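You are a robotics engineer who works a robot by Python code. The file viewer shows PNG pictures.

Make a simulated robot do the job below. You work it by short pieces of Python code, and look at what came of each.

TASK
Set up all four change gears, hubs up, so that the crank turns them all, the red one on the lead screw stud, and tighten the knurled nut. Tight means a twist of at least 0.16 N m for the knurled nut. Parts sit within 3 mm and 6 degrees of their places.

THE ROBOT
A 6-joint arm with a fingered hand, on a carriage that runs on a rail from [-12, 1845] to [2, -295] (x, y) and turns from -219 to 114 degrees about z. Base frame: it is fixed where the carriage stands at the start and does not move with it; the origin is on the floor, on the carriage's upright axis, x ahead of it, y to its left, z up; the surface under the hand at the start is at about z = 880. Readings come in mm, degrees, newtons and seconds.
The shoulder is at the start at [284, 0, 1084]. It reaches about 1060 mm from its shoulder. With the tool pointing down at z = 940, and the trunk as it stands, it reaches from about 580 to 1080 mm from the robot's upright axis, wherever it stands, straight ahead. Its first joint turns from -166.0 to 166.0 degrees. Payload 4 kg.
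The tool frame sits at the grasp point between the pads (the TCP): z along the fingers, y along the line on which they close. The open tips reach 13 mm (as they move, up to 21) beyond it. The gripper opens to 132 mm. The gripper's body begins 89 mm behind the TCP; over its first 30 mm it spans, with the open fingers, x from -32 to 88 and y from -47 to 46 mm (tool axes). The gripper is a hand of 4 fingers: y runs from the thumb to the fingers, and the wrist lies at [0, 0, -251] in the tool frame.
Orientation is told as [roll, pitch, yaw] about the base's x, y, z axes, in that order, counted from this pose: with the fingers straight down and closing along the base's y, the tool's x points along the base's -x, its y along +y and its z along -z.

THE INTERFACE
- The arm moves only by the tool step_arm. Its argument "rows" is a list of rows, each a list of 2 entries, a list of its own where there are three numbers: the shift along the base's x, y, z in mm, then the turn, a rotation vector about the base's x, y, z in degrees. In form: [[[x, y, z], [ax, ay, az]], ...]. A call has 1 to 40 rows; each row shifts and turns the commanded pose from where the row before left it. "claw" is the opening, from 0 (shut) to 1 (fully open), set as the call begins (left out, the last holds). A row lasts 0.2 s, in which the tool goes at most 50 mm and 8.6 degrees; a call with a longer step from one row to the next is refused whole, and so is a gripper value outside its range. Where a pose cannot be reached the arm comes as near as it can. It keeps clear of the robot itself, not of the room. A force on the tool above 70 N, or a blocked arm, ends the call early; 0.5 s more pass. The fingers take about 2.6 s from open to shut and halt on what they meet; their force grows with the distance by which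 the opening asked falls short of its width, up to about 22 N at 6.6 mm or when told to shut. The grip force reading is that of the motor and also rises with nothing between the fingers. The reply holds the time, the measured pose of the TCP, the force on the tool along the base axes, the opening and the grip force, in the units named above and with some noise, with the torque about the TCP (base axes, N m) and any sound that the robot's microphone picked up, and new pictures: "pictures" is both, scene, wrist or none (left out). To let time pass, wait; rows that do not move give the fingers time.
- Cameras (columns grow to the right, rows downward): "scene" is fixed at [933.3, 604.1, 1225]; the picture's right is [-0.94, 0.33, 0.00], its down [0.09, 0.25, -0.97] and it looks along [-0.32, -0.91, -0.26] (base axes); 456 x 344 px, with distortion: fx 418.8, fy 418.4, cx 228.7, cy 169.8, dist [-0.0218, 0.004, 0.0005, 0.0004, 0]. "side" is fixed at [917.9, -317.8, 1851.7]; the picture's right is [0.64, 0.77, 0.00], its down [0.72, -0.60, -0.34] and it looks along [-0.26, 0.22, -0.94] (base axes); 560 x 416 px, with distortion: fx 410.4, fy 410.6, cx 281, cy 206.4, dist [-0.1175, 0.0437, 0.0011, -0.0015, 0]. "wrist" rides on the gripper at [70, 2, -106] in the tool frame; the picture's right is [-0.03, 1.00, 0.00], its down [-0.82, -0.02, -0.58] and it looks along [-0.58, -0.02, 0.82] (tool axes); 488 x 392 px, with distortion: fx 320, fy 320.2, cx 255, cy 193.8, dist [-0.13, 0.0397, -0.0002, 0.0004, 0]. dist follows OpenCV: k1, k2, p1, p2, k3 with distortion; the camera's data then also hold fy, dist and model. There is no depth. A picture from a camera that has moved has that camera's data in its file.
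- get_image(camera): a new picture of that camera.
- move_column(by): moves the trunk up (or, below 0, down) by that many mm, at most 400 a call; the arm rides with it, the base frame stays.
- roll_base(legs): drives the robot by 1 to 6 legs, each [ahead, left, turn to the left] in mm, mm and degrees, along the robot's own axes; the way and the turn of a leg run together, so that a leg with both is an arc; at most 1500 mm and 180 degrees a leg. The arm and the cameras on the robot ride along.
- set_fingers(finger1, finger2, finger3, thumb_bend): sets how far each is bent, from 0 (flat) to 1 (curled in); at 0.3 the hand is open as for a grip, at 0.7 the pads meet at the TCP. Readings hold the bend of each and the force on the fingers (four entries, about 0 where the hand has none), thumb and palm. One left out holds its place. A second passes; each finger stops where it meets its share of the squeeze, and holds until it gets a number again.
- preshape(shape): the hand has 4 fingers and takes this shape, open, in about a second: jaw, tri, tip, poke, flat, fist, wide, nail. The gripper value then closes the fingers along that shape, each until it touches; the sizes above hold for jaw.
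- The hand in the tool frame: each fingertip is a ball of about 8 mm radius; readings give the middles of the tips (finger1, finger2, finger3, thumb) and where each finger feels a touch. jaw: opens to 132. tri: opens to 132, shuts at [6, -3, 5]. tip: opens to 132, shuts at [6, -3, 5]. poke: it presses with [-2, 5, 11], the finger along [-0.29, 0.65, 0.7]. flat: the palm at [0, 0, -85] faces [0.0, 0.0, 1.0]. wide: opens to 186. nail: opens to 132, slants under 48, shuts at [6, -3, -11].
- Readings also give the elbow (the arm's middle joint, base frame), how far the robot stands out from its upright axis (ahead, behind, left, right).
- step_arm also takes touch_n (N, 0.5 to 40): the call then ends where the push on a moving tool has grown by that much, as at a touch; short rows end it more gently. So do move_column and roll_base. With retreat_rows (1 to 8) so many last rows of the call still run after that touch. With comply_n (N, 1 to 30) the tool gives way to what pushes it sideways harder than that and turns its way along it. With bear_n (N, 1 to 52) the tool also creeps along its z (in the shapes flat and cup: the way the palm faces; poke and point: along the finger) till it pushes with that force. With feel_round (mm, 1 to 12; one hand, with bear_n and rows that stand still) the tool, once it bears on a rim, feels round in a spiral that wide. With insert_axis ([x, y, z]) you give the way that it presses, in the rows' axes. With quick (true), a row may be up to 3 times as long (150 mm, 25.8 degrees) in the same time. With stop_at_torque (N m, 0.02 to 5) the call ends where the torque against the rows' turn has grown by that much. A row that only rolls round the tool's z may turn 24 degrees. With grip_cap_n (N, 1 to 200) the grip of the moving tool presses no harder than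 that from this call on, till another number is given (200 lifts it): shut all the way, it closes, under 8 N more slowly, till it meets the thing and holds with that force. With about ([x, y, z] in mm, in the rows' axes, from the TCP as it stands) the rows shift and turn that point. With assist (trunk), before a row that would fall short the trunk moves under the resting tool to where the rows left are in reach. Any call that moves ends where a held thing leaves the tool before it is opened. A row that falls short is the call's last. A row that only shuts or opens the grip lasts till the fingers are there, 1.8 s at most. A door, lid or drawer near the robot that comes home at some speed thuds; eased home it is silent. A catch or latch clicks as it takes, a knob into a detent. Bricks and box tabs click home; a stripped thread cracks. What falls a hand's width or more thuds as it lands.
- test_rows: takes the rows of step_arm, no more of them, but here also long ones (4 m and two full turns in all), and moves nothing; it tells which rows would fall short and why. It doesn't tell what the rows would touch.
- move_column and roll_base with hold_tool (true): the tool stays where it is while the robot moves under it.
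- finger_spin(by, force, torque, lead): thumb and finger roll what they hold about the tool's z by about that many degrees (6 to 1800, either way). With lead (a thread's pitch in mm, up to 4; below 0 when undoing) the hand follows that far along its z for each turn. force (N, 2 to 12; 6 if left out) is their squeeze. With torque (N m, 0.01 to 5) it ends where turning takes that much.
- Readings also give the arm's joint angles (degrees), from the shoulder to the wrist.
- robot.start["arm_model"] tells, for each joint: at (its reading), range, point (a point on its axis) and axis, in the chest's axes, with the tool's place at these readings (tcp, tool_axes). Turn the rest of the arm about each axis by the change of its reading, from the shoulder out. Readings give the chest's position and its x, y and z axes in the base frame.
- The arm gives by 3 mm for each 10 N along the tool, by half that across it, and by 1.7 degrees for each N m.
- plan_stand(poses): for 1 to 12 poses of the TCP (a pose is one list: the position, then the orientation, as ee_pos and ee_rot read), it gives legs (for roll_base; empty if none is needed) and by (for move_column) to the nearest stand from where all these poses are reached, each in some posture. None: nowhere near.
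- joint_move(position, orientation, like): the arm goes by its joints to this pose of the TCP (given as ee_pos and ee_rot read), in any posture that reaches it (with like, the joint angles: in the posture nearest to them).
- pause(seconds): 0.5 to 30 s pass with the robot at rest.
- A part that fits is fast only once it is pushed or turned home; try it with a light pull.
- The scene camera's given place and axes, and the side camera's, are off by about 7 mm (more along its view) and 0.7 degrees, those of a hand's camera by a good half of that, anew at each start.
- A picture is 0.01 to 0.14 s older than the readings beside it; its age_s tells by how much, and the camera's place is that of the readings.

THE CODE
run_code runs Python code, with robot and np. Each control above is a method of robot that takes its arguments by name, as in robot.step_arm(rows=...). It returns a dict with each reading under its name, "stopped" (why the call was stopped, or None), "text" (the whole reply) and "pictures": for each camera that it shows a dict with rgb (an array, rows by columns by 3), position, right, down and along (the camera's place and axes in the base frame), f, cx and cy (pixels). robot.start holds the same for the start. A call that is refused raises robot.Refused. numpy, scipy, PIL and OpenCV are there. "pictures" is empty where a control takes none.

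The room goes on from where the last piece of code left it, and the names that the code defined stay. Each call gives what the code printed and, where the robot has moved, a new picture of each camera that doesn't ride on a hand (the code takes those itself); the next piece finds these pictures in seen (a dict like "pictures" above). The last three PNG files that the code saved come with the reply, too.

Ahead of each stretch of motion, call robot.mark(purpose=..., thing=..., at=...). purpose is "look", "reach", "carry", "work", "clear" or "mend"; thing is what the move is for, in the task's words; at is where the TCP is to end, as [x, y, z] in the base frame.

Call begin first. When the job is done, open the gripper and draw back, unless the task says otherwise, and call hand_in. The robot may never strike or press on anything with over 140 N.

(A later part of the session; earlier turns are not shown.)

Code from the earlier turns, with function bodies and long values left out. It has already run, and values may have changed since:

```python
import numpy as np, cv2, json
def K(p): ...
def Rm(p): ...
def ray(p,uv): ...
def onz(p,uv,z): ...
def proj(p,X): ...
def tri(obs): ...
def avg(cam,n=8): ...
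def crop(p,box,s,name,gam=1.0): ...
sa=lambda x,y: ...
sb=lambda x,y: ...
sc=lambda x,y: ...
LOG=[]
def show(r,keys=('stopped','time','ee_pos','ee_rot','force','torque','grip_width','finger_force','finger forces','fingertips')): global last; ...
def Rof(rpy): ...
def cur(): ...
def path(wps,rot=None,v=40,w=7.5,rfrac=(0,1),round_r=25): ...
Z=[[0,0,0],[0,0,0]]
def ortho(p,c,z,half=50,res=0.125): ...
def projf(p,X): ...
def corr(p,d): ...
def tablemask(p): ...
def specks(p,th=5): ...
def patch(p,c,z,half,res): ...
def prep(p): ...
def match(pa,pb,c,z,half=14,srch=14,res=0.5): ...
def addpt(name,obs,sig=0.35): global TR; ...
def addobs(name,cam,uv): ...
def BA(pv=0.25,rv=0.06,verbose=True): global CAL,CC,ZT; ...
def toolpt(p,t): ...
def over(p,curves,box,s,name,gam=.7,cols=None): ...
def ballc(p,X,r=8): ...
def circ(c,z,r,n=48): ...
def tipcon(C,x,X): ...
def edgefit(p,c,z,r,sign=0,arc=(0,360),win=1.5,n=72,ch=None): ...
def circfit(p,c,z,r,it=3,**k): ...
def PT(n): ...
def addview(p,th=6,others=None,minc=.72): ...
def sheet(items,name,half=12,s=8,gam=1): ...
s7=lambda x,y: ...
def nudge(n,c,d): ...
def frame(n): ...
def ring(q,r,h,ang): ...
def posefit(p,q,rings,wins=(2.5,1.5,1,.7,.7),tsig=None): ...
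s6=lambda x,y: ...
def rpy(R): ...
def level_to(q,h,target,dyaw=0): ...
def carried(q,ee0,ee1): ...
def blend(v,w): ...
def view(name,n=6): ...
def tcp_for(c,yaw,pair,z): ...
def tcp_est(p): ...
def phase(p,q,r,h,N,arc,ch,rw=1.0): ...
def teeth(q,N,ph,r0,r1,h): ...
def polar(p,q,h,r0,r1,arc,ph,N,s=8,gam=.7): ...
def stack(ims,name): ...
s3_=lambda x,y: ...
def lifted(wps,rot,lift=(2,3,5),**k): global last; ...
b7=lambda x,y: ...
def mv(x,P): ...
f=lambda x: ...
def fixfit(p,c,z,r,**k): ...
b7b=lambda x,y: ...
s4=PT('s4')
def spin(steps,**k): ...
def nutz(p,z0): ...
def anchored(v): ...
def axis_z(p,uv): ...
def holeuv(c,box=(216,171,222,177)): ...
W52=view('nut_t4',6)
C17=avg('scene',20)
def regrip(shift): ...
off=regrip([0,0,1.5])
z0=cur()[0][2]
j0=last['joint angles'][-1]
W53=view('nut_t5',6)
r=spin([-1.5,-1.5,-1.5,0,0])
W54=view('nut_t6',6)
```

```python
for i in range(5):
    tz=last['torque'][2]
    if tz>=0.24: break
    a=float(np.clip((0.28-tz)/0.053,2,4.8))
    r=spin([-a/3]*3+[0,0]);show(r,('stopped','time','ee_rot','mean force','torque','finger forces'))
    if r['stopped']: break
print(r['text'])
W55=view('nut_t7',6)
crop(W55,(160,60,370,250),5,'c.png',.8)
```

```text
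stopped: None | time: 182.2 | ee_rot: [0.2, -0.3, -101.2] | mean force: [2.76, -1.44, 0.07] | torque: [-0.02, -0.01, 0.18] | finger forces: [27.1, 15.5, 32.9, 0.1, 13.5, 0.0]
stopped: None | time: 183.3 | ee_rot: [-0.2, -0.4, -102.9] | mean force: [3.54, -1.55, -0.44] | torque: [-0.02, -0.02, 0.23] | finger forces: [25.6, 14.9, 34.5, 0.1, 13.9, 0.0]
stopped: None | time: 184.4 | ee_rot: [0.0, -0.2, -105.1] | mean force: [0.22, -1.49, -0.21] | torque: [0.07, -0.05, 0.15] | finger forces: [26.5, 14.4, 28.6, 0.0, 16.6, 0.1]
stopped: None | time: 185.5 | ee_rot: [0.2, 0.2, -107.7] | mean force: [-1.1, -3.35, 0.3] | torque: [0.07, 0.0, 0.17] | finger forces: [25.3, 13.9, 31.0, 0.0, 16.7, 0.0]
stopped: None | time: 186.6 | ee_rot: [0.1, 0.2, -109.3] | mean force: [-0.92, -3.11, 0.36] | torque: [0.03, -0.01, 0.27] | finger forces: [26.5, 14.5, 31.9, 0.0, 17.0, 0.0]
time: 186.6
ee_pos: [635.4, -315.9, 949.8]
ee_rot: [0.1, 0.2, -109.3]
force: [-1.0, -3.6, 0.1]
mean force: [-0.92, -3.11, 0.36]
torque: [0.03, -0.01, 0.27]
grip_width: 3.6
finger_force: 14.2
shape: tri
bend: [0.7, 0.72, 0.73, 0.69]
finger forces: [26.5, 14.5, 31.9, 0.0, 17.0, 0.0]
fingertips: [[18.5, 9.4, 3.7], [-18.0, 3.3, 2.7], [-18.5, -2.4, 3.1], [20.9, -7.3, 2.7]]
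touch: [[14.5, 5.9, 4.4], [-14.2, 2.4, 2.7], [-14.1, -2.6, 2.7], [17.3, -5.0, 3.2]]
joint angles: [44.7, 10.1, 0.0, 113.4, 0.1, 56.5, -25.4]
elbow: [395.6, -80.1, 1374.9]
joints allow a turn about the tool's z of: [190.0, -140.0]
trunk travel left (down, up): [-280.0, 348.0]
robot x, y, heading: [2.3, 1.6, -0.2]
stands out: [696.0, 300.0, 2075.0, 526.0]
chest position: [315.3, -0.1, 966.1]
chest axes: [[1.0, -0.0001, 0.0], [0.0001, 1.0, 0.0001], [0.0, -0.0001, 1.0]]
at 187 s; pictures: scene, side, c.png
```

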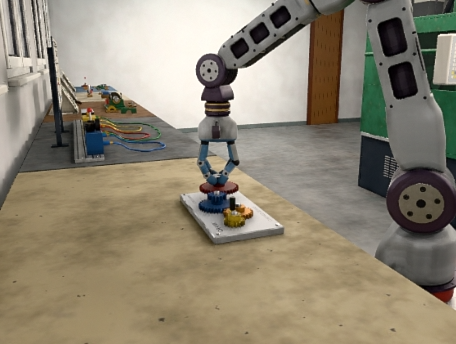

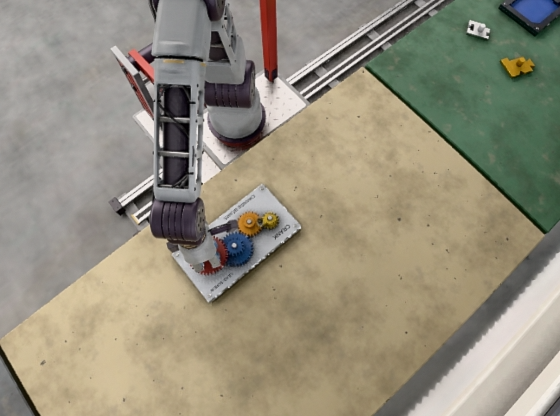

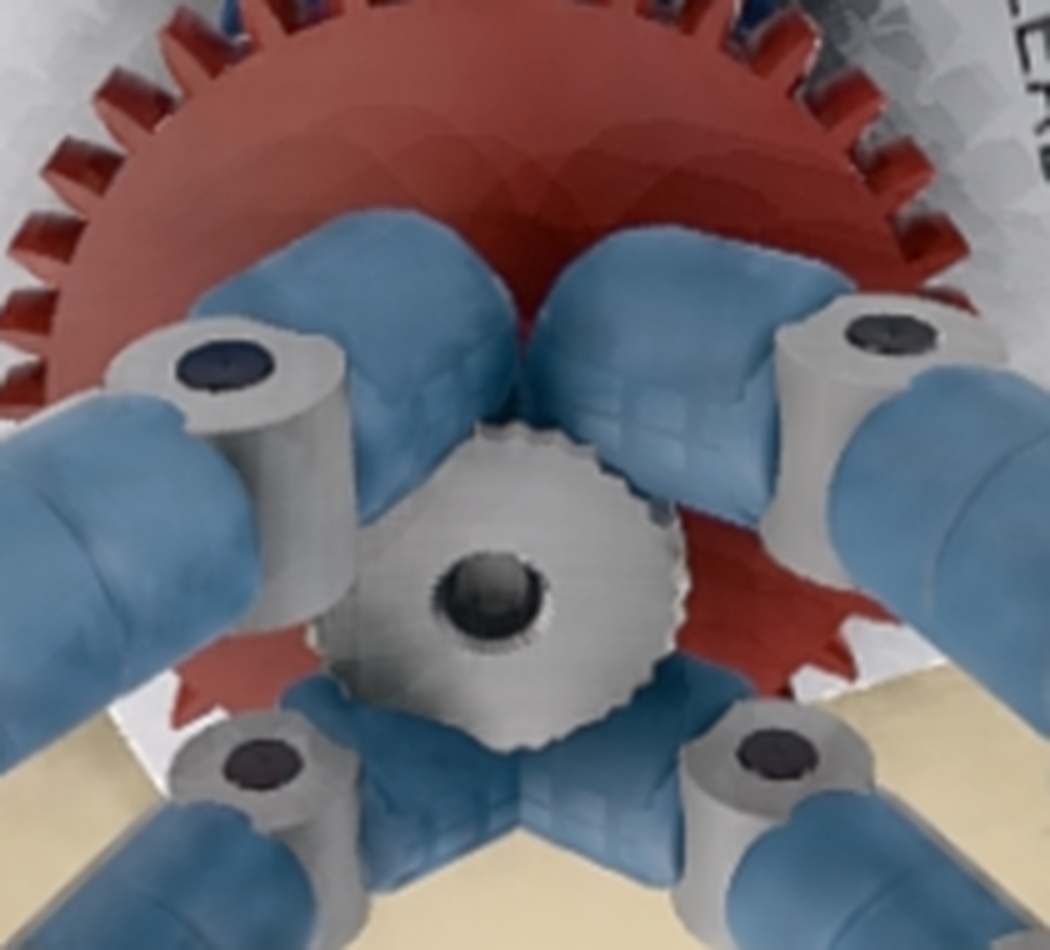

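```python
tz=[]
for i in range(4):
    r=robot.pause(seconds=0.5);tz.append(r['torque'][2])
show(r);print(tz,np.mean(tz))
ims=[]
for v in (W53,W54,W55):
    p=corr(v,CAL);c=circfit(p,onz(p,(160+497/5,60+598/5),954.5),954.1,4.4,win=1)[0];q=np.r_[c[:2],954.5,0,0]
    ims.append(polar(p,q,0,11,19,(-150,110),0,32,s=4,gam=.8))
stack(ims,'a.png')
print([l for L in LOG for l in L.get('text','').split('\n') if any(w in l.lower() for w in('sound','heard','crack','thud','click'))])
```

```text
stopped: None | time: 188.7 | ee_pos: [635.4, -315.9, 949.8] | ee_rot: [0.1, 0.2, -109.3] | force: [-0.3, -4.7, 0.5] | torque: [0.06, -0.05, 0.21] | grip_width: 3.6 | finger_force: 14.0 | finger forces: [26.5, 14.4, 31.9, 0.1, 16.9, 0.0] | fingertips: [[18.5, 9.4, 3.7], [-18.0, 3.3, 2.7], [-18.5, -2.4, 3.1], [20.9, -7.3, 2.7]]
[0.23, 0.21, 0.24, 0.21] 0.22249999999999998
[]
at 189 s; pictures: scene, side, a.png
```

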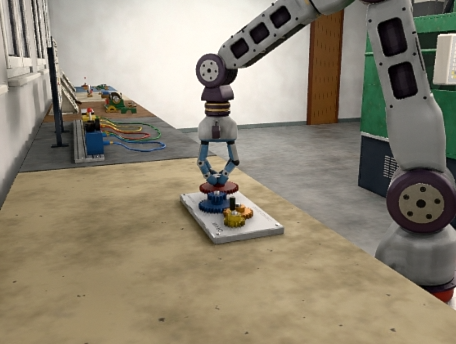

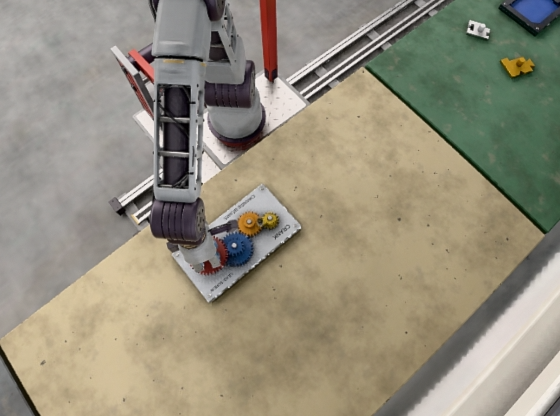

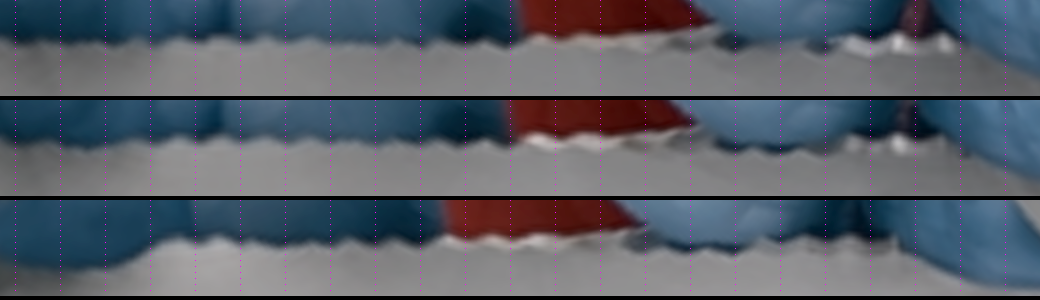

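```python
robot.mark(purpose='clear',thing='knurled nut',at=[672,-160,1060])
r=robot.step_arm(rows=[Z],claw=0.3);show(r)
W56=view('nut_rel_end',8)
assert r['grip_width']>26
r=robot.step_arm(rows=path([cur()[0]+[0,0,55],[672,-160,1060]],None,v=32,round_r=25),claw=1.0);show(r)
W57=view('final',16)
crop(W57,(140,20,400,330),4,'c.png',.8)
C18=avg('scene',30);crop(C18,(180,160,270,245),11,'a.png',.75)
p=corr(W56,CAL);c=circfit(p,s4,954.1,4.4,win=1.5)[0]
stack(ims+[polar(p,np.r_[c[:2],954.5,0,0],0,11,19,(-150,110),0,32,s=4,gam=.8),cv2.resize(W56['rgb'][0:250,130:390],None,fx=4,fy=4,interpolation=cv2.INTER_CUBIC)],'b.png')
```

```text
stopped: None | time: 189.8 | ee_pos: [634.2, -314.6, 951.8] | ee_rot: [0.1, 0.0, -109.6] | force: [0.4, 0.1, -0.6] | torque: [0.0, 0.02, -0.03] | grip_width: 41.4 | finger_force: 0.1 | finger forces: [0.0, 0.0, 0.0, 0.1, 0.1, 0.0] | fingertips: [[18.9, 27.8, 4.9], [-17.8, 27.3, 5.0], [-17.9, -29.2, 4.7], [19.5, -27.6, 5.1]]
stopped: None | time: 192.0 | ee_pos: [672.0, -160.6, 1060.5] | ee_rot: [0.0, -0.2, -109.7] | force: [0.0, 0.7, -0.7] | torque: [-0.02, 0.01, 0.01] | grip_width: 131.9 | finger_force: 0.1 | finger forces: [0.0, 0.0, 0.0, 0.0, 0.0, 0.1] | fingertips: [[17.4, 74.2, 5.1], [-18.0, 72.8, 4.3], [-17.5, -74.1, 6.0], [19.2, -74.7, 5.7]]
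at 192 s; pictures: scene, side, c.png, a.png, b.png
```

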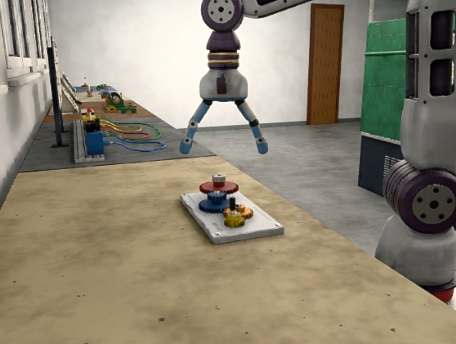

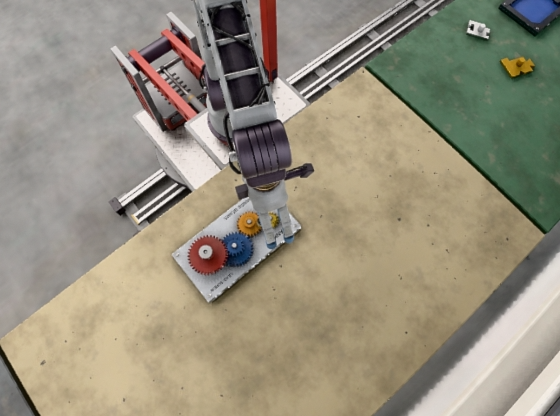

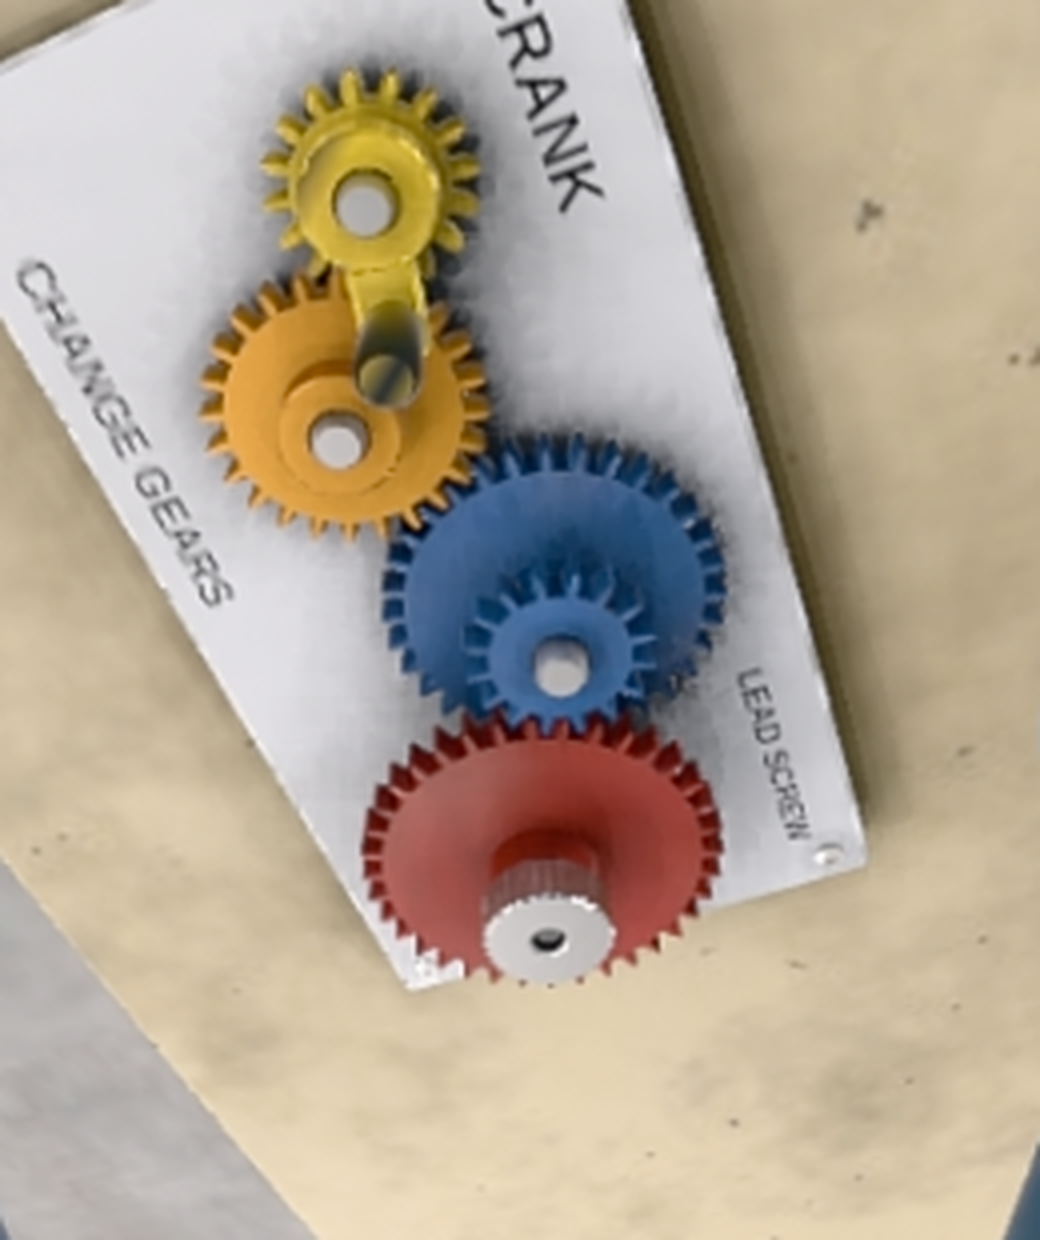

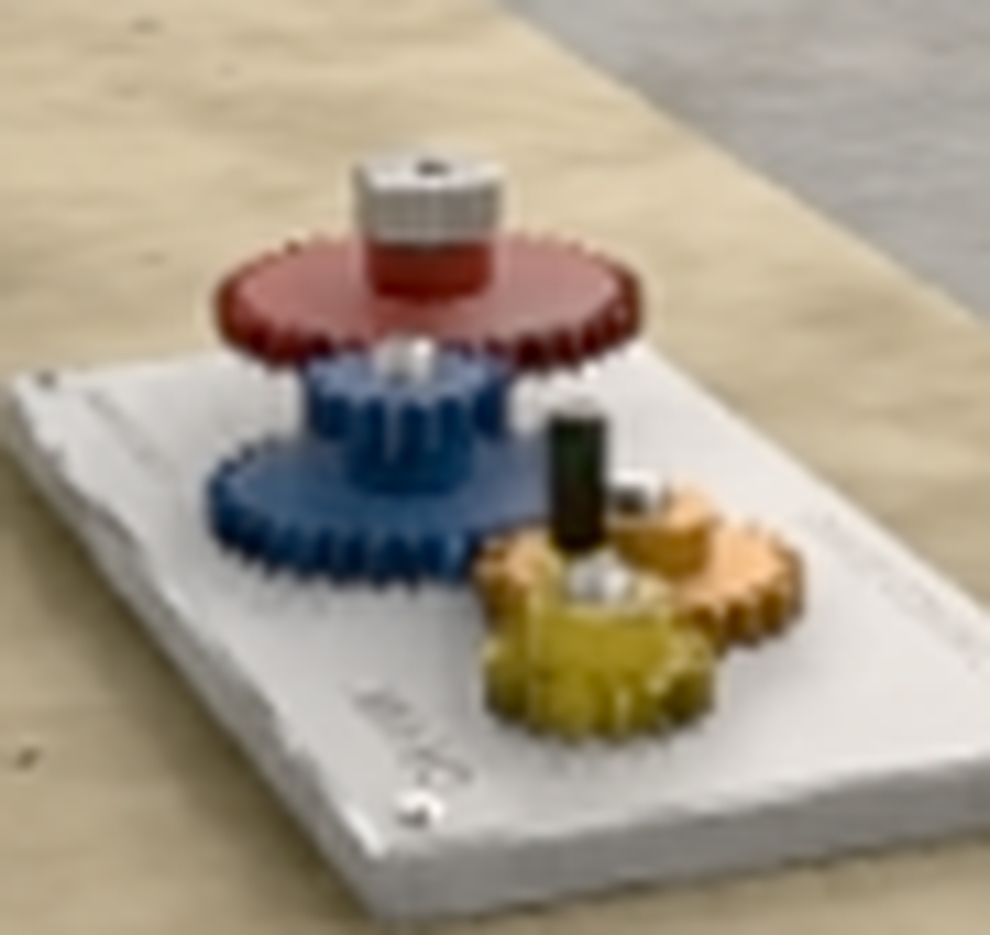

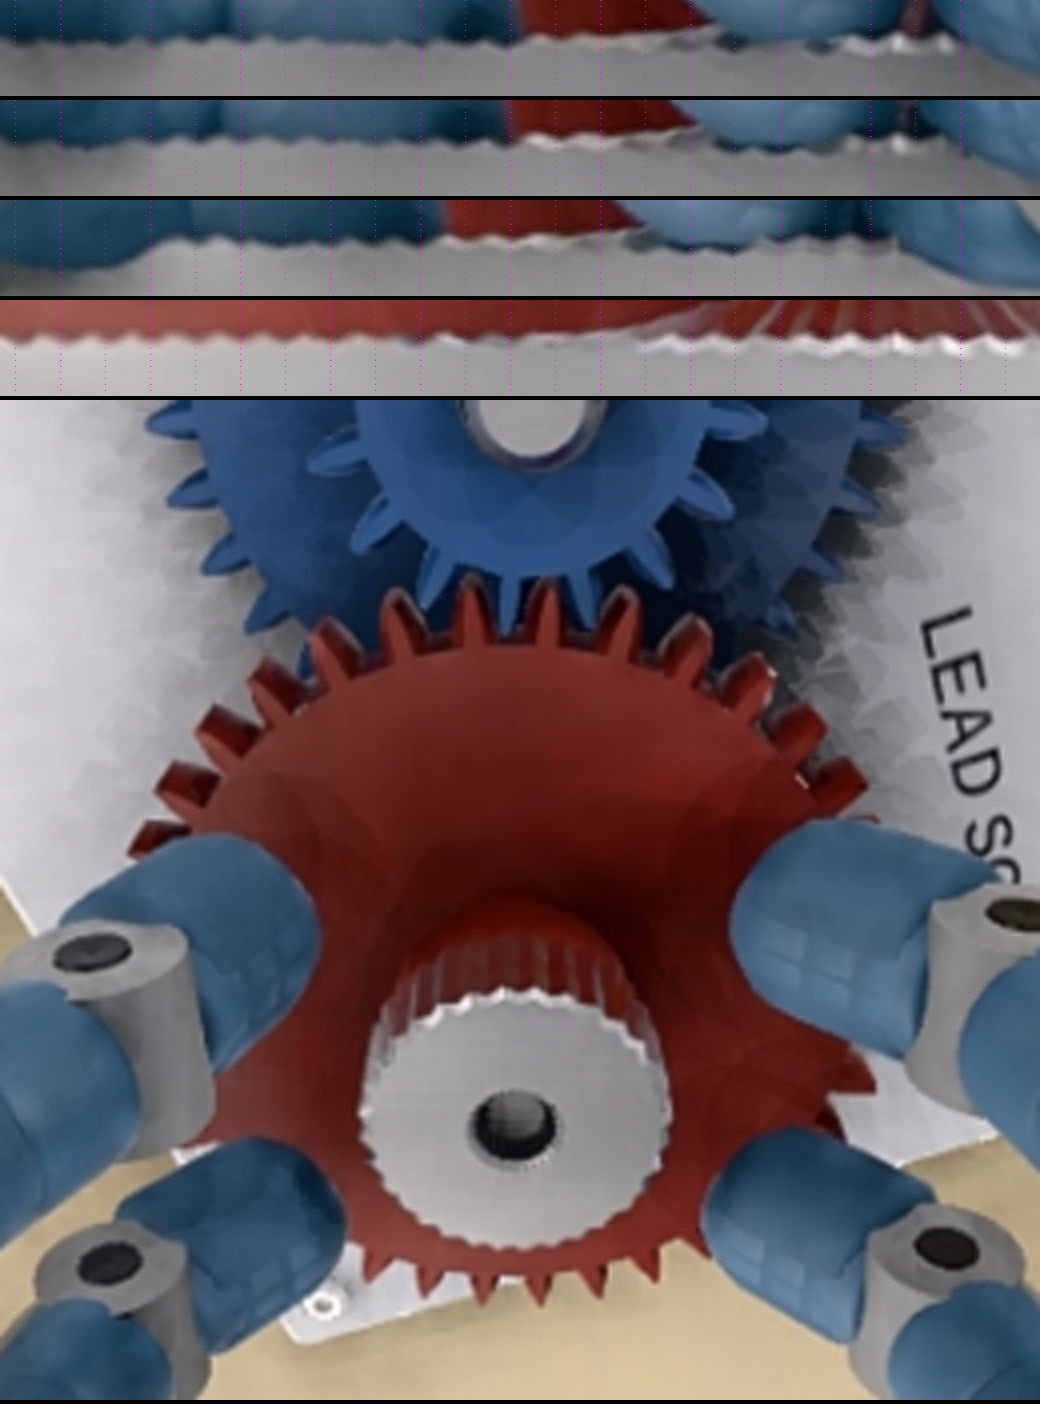

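Request:
hand_in()

```text
Handed in.
```

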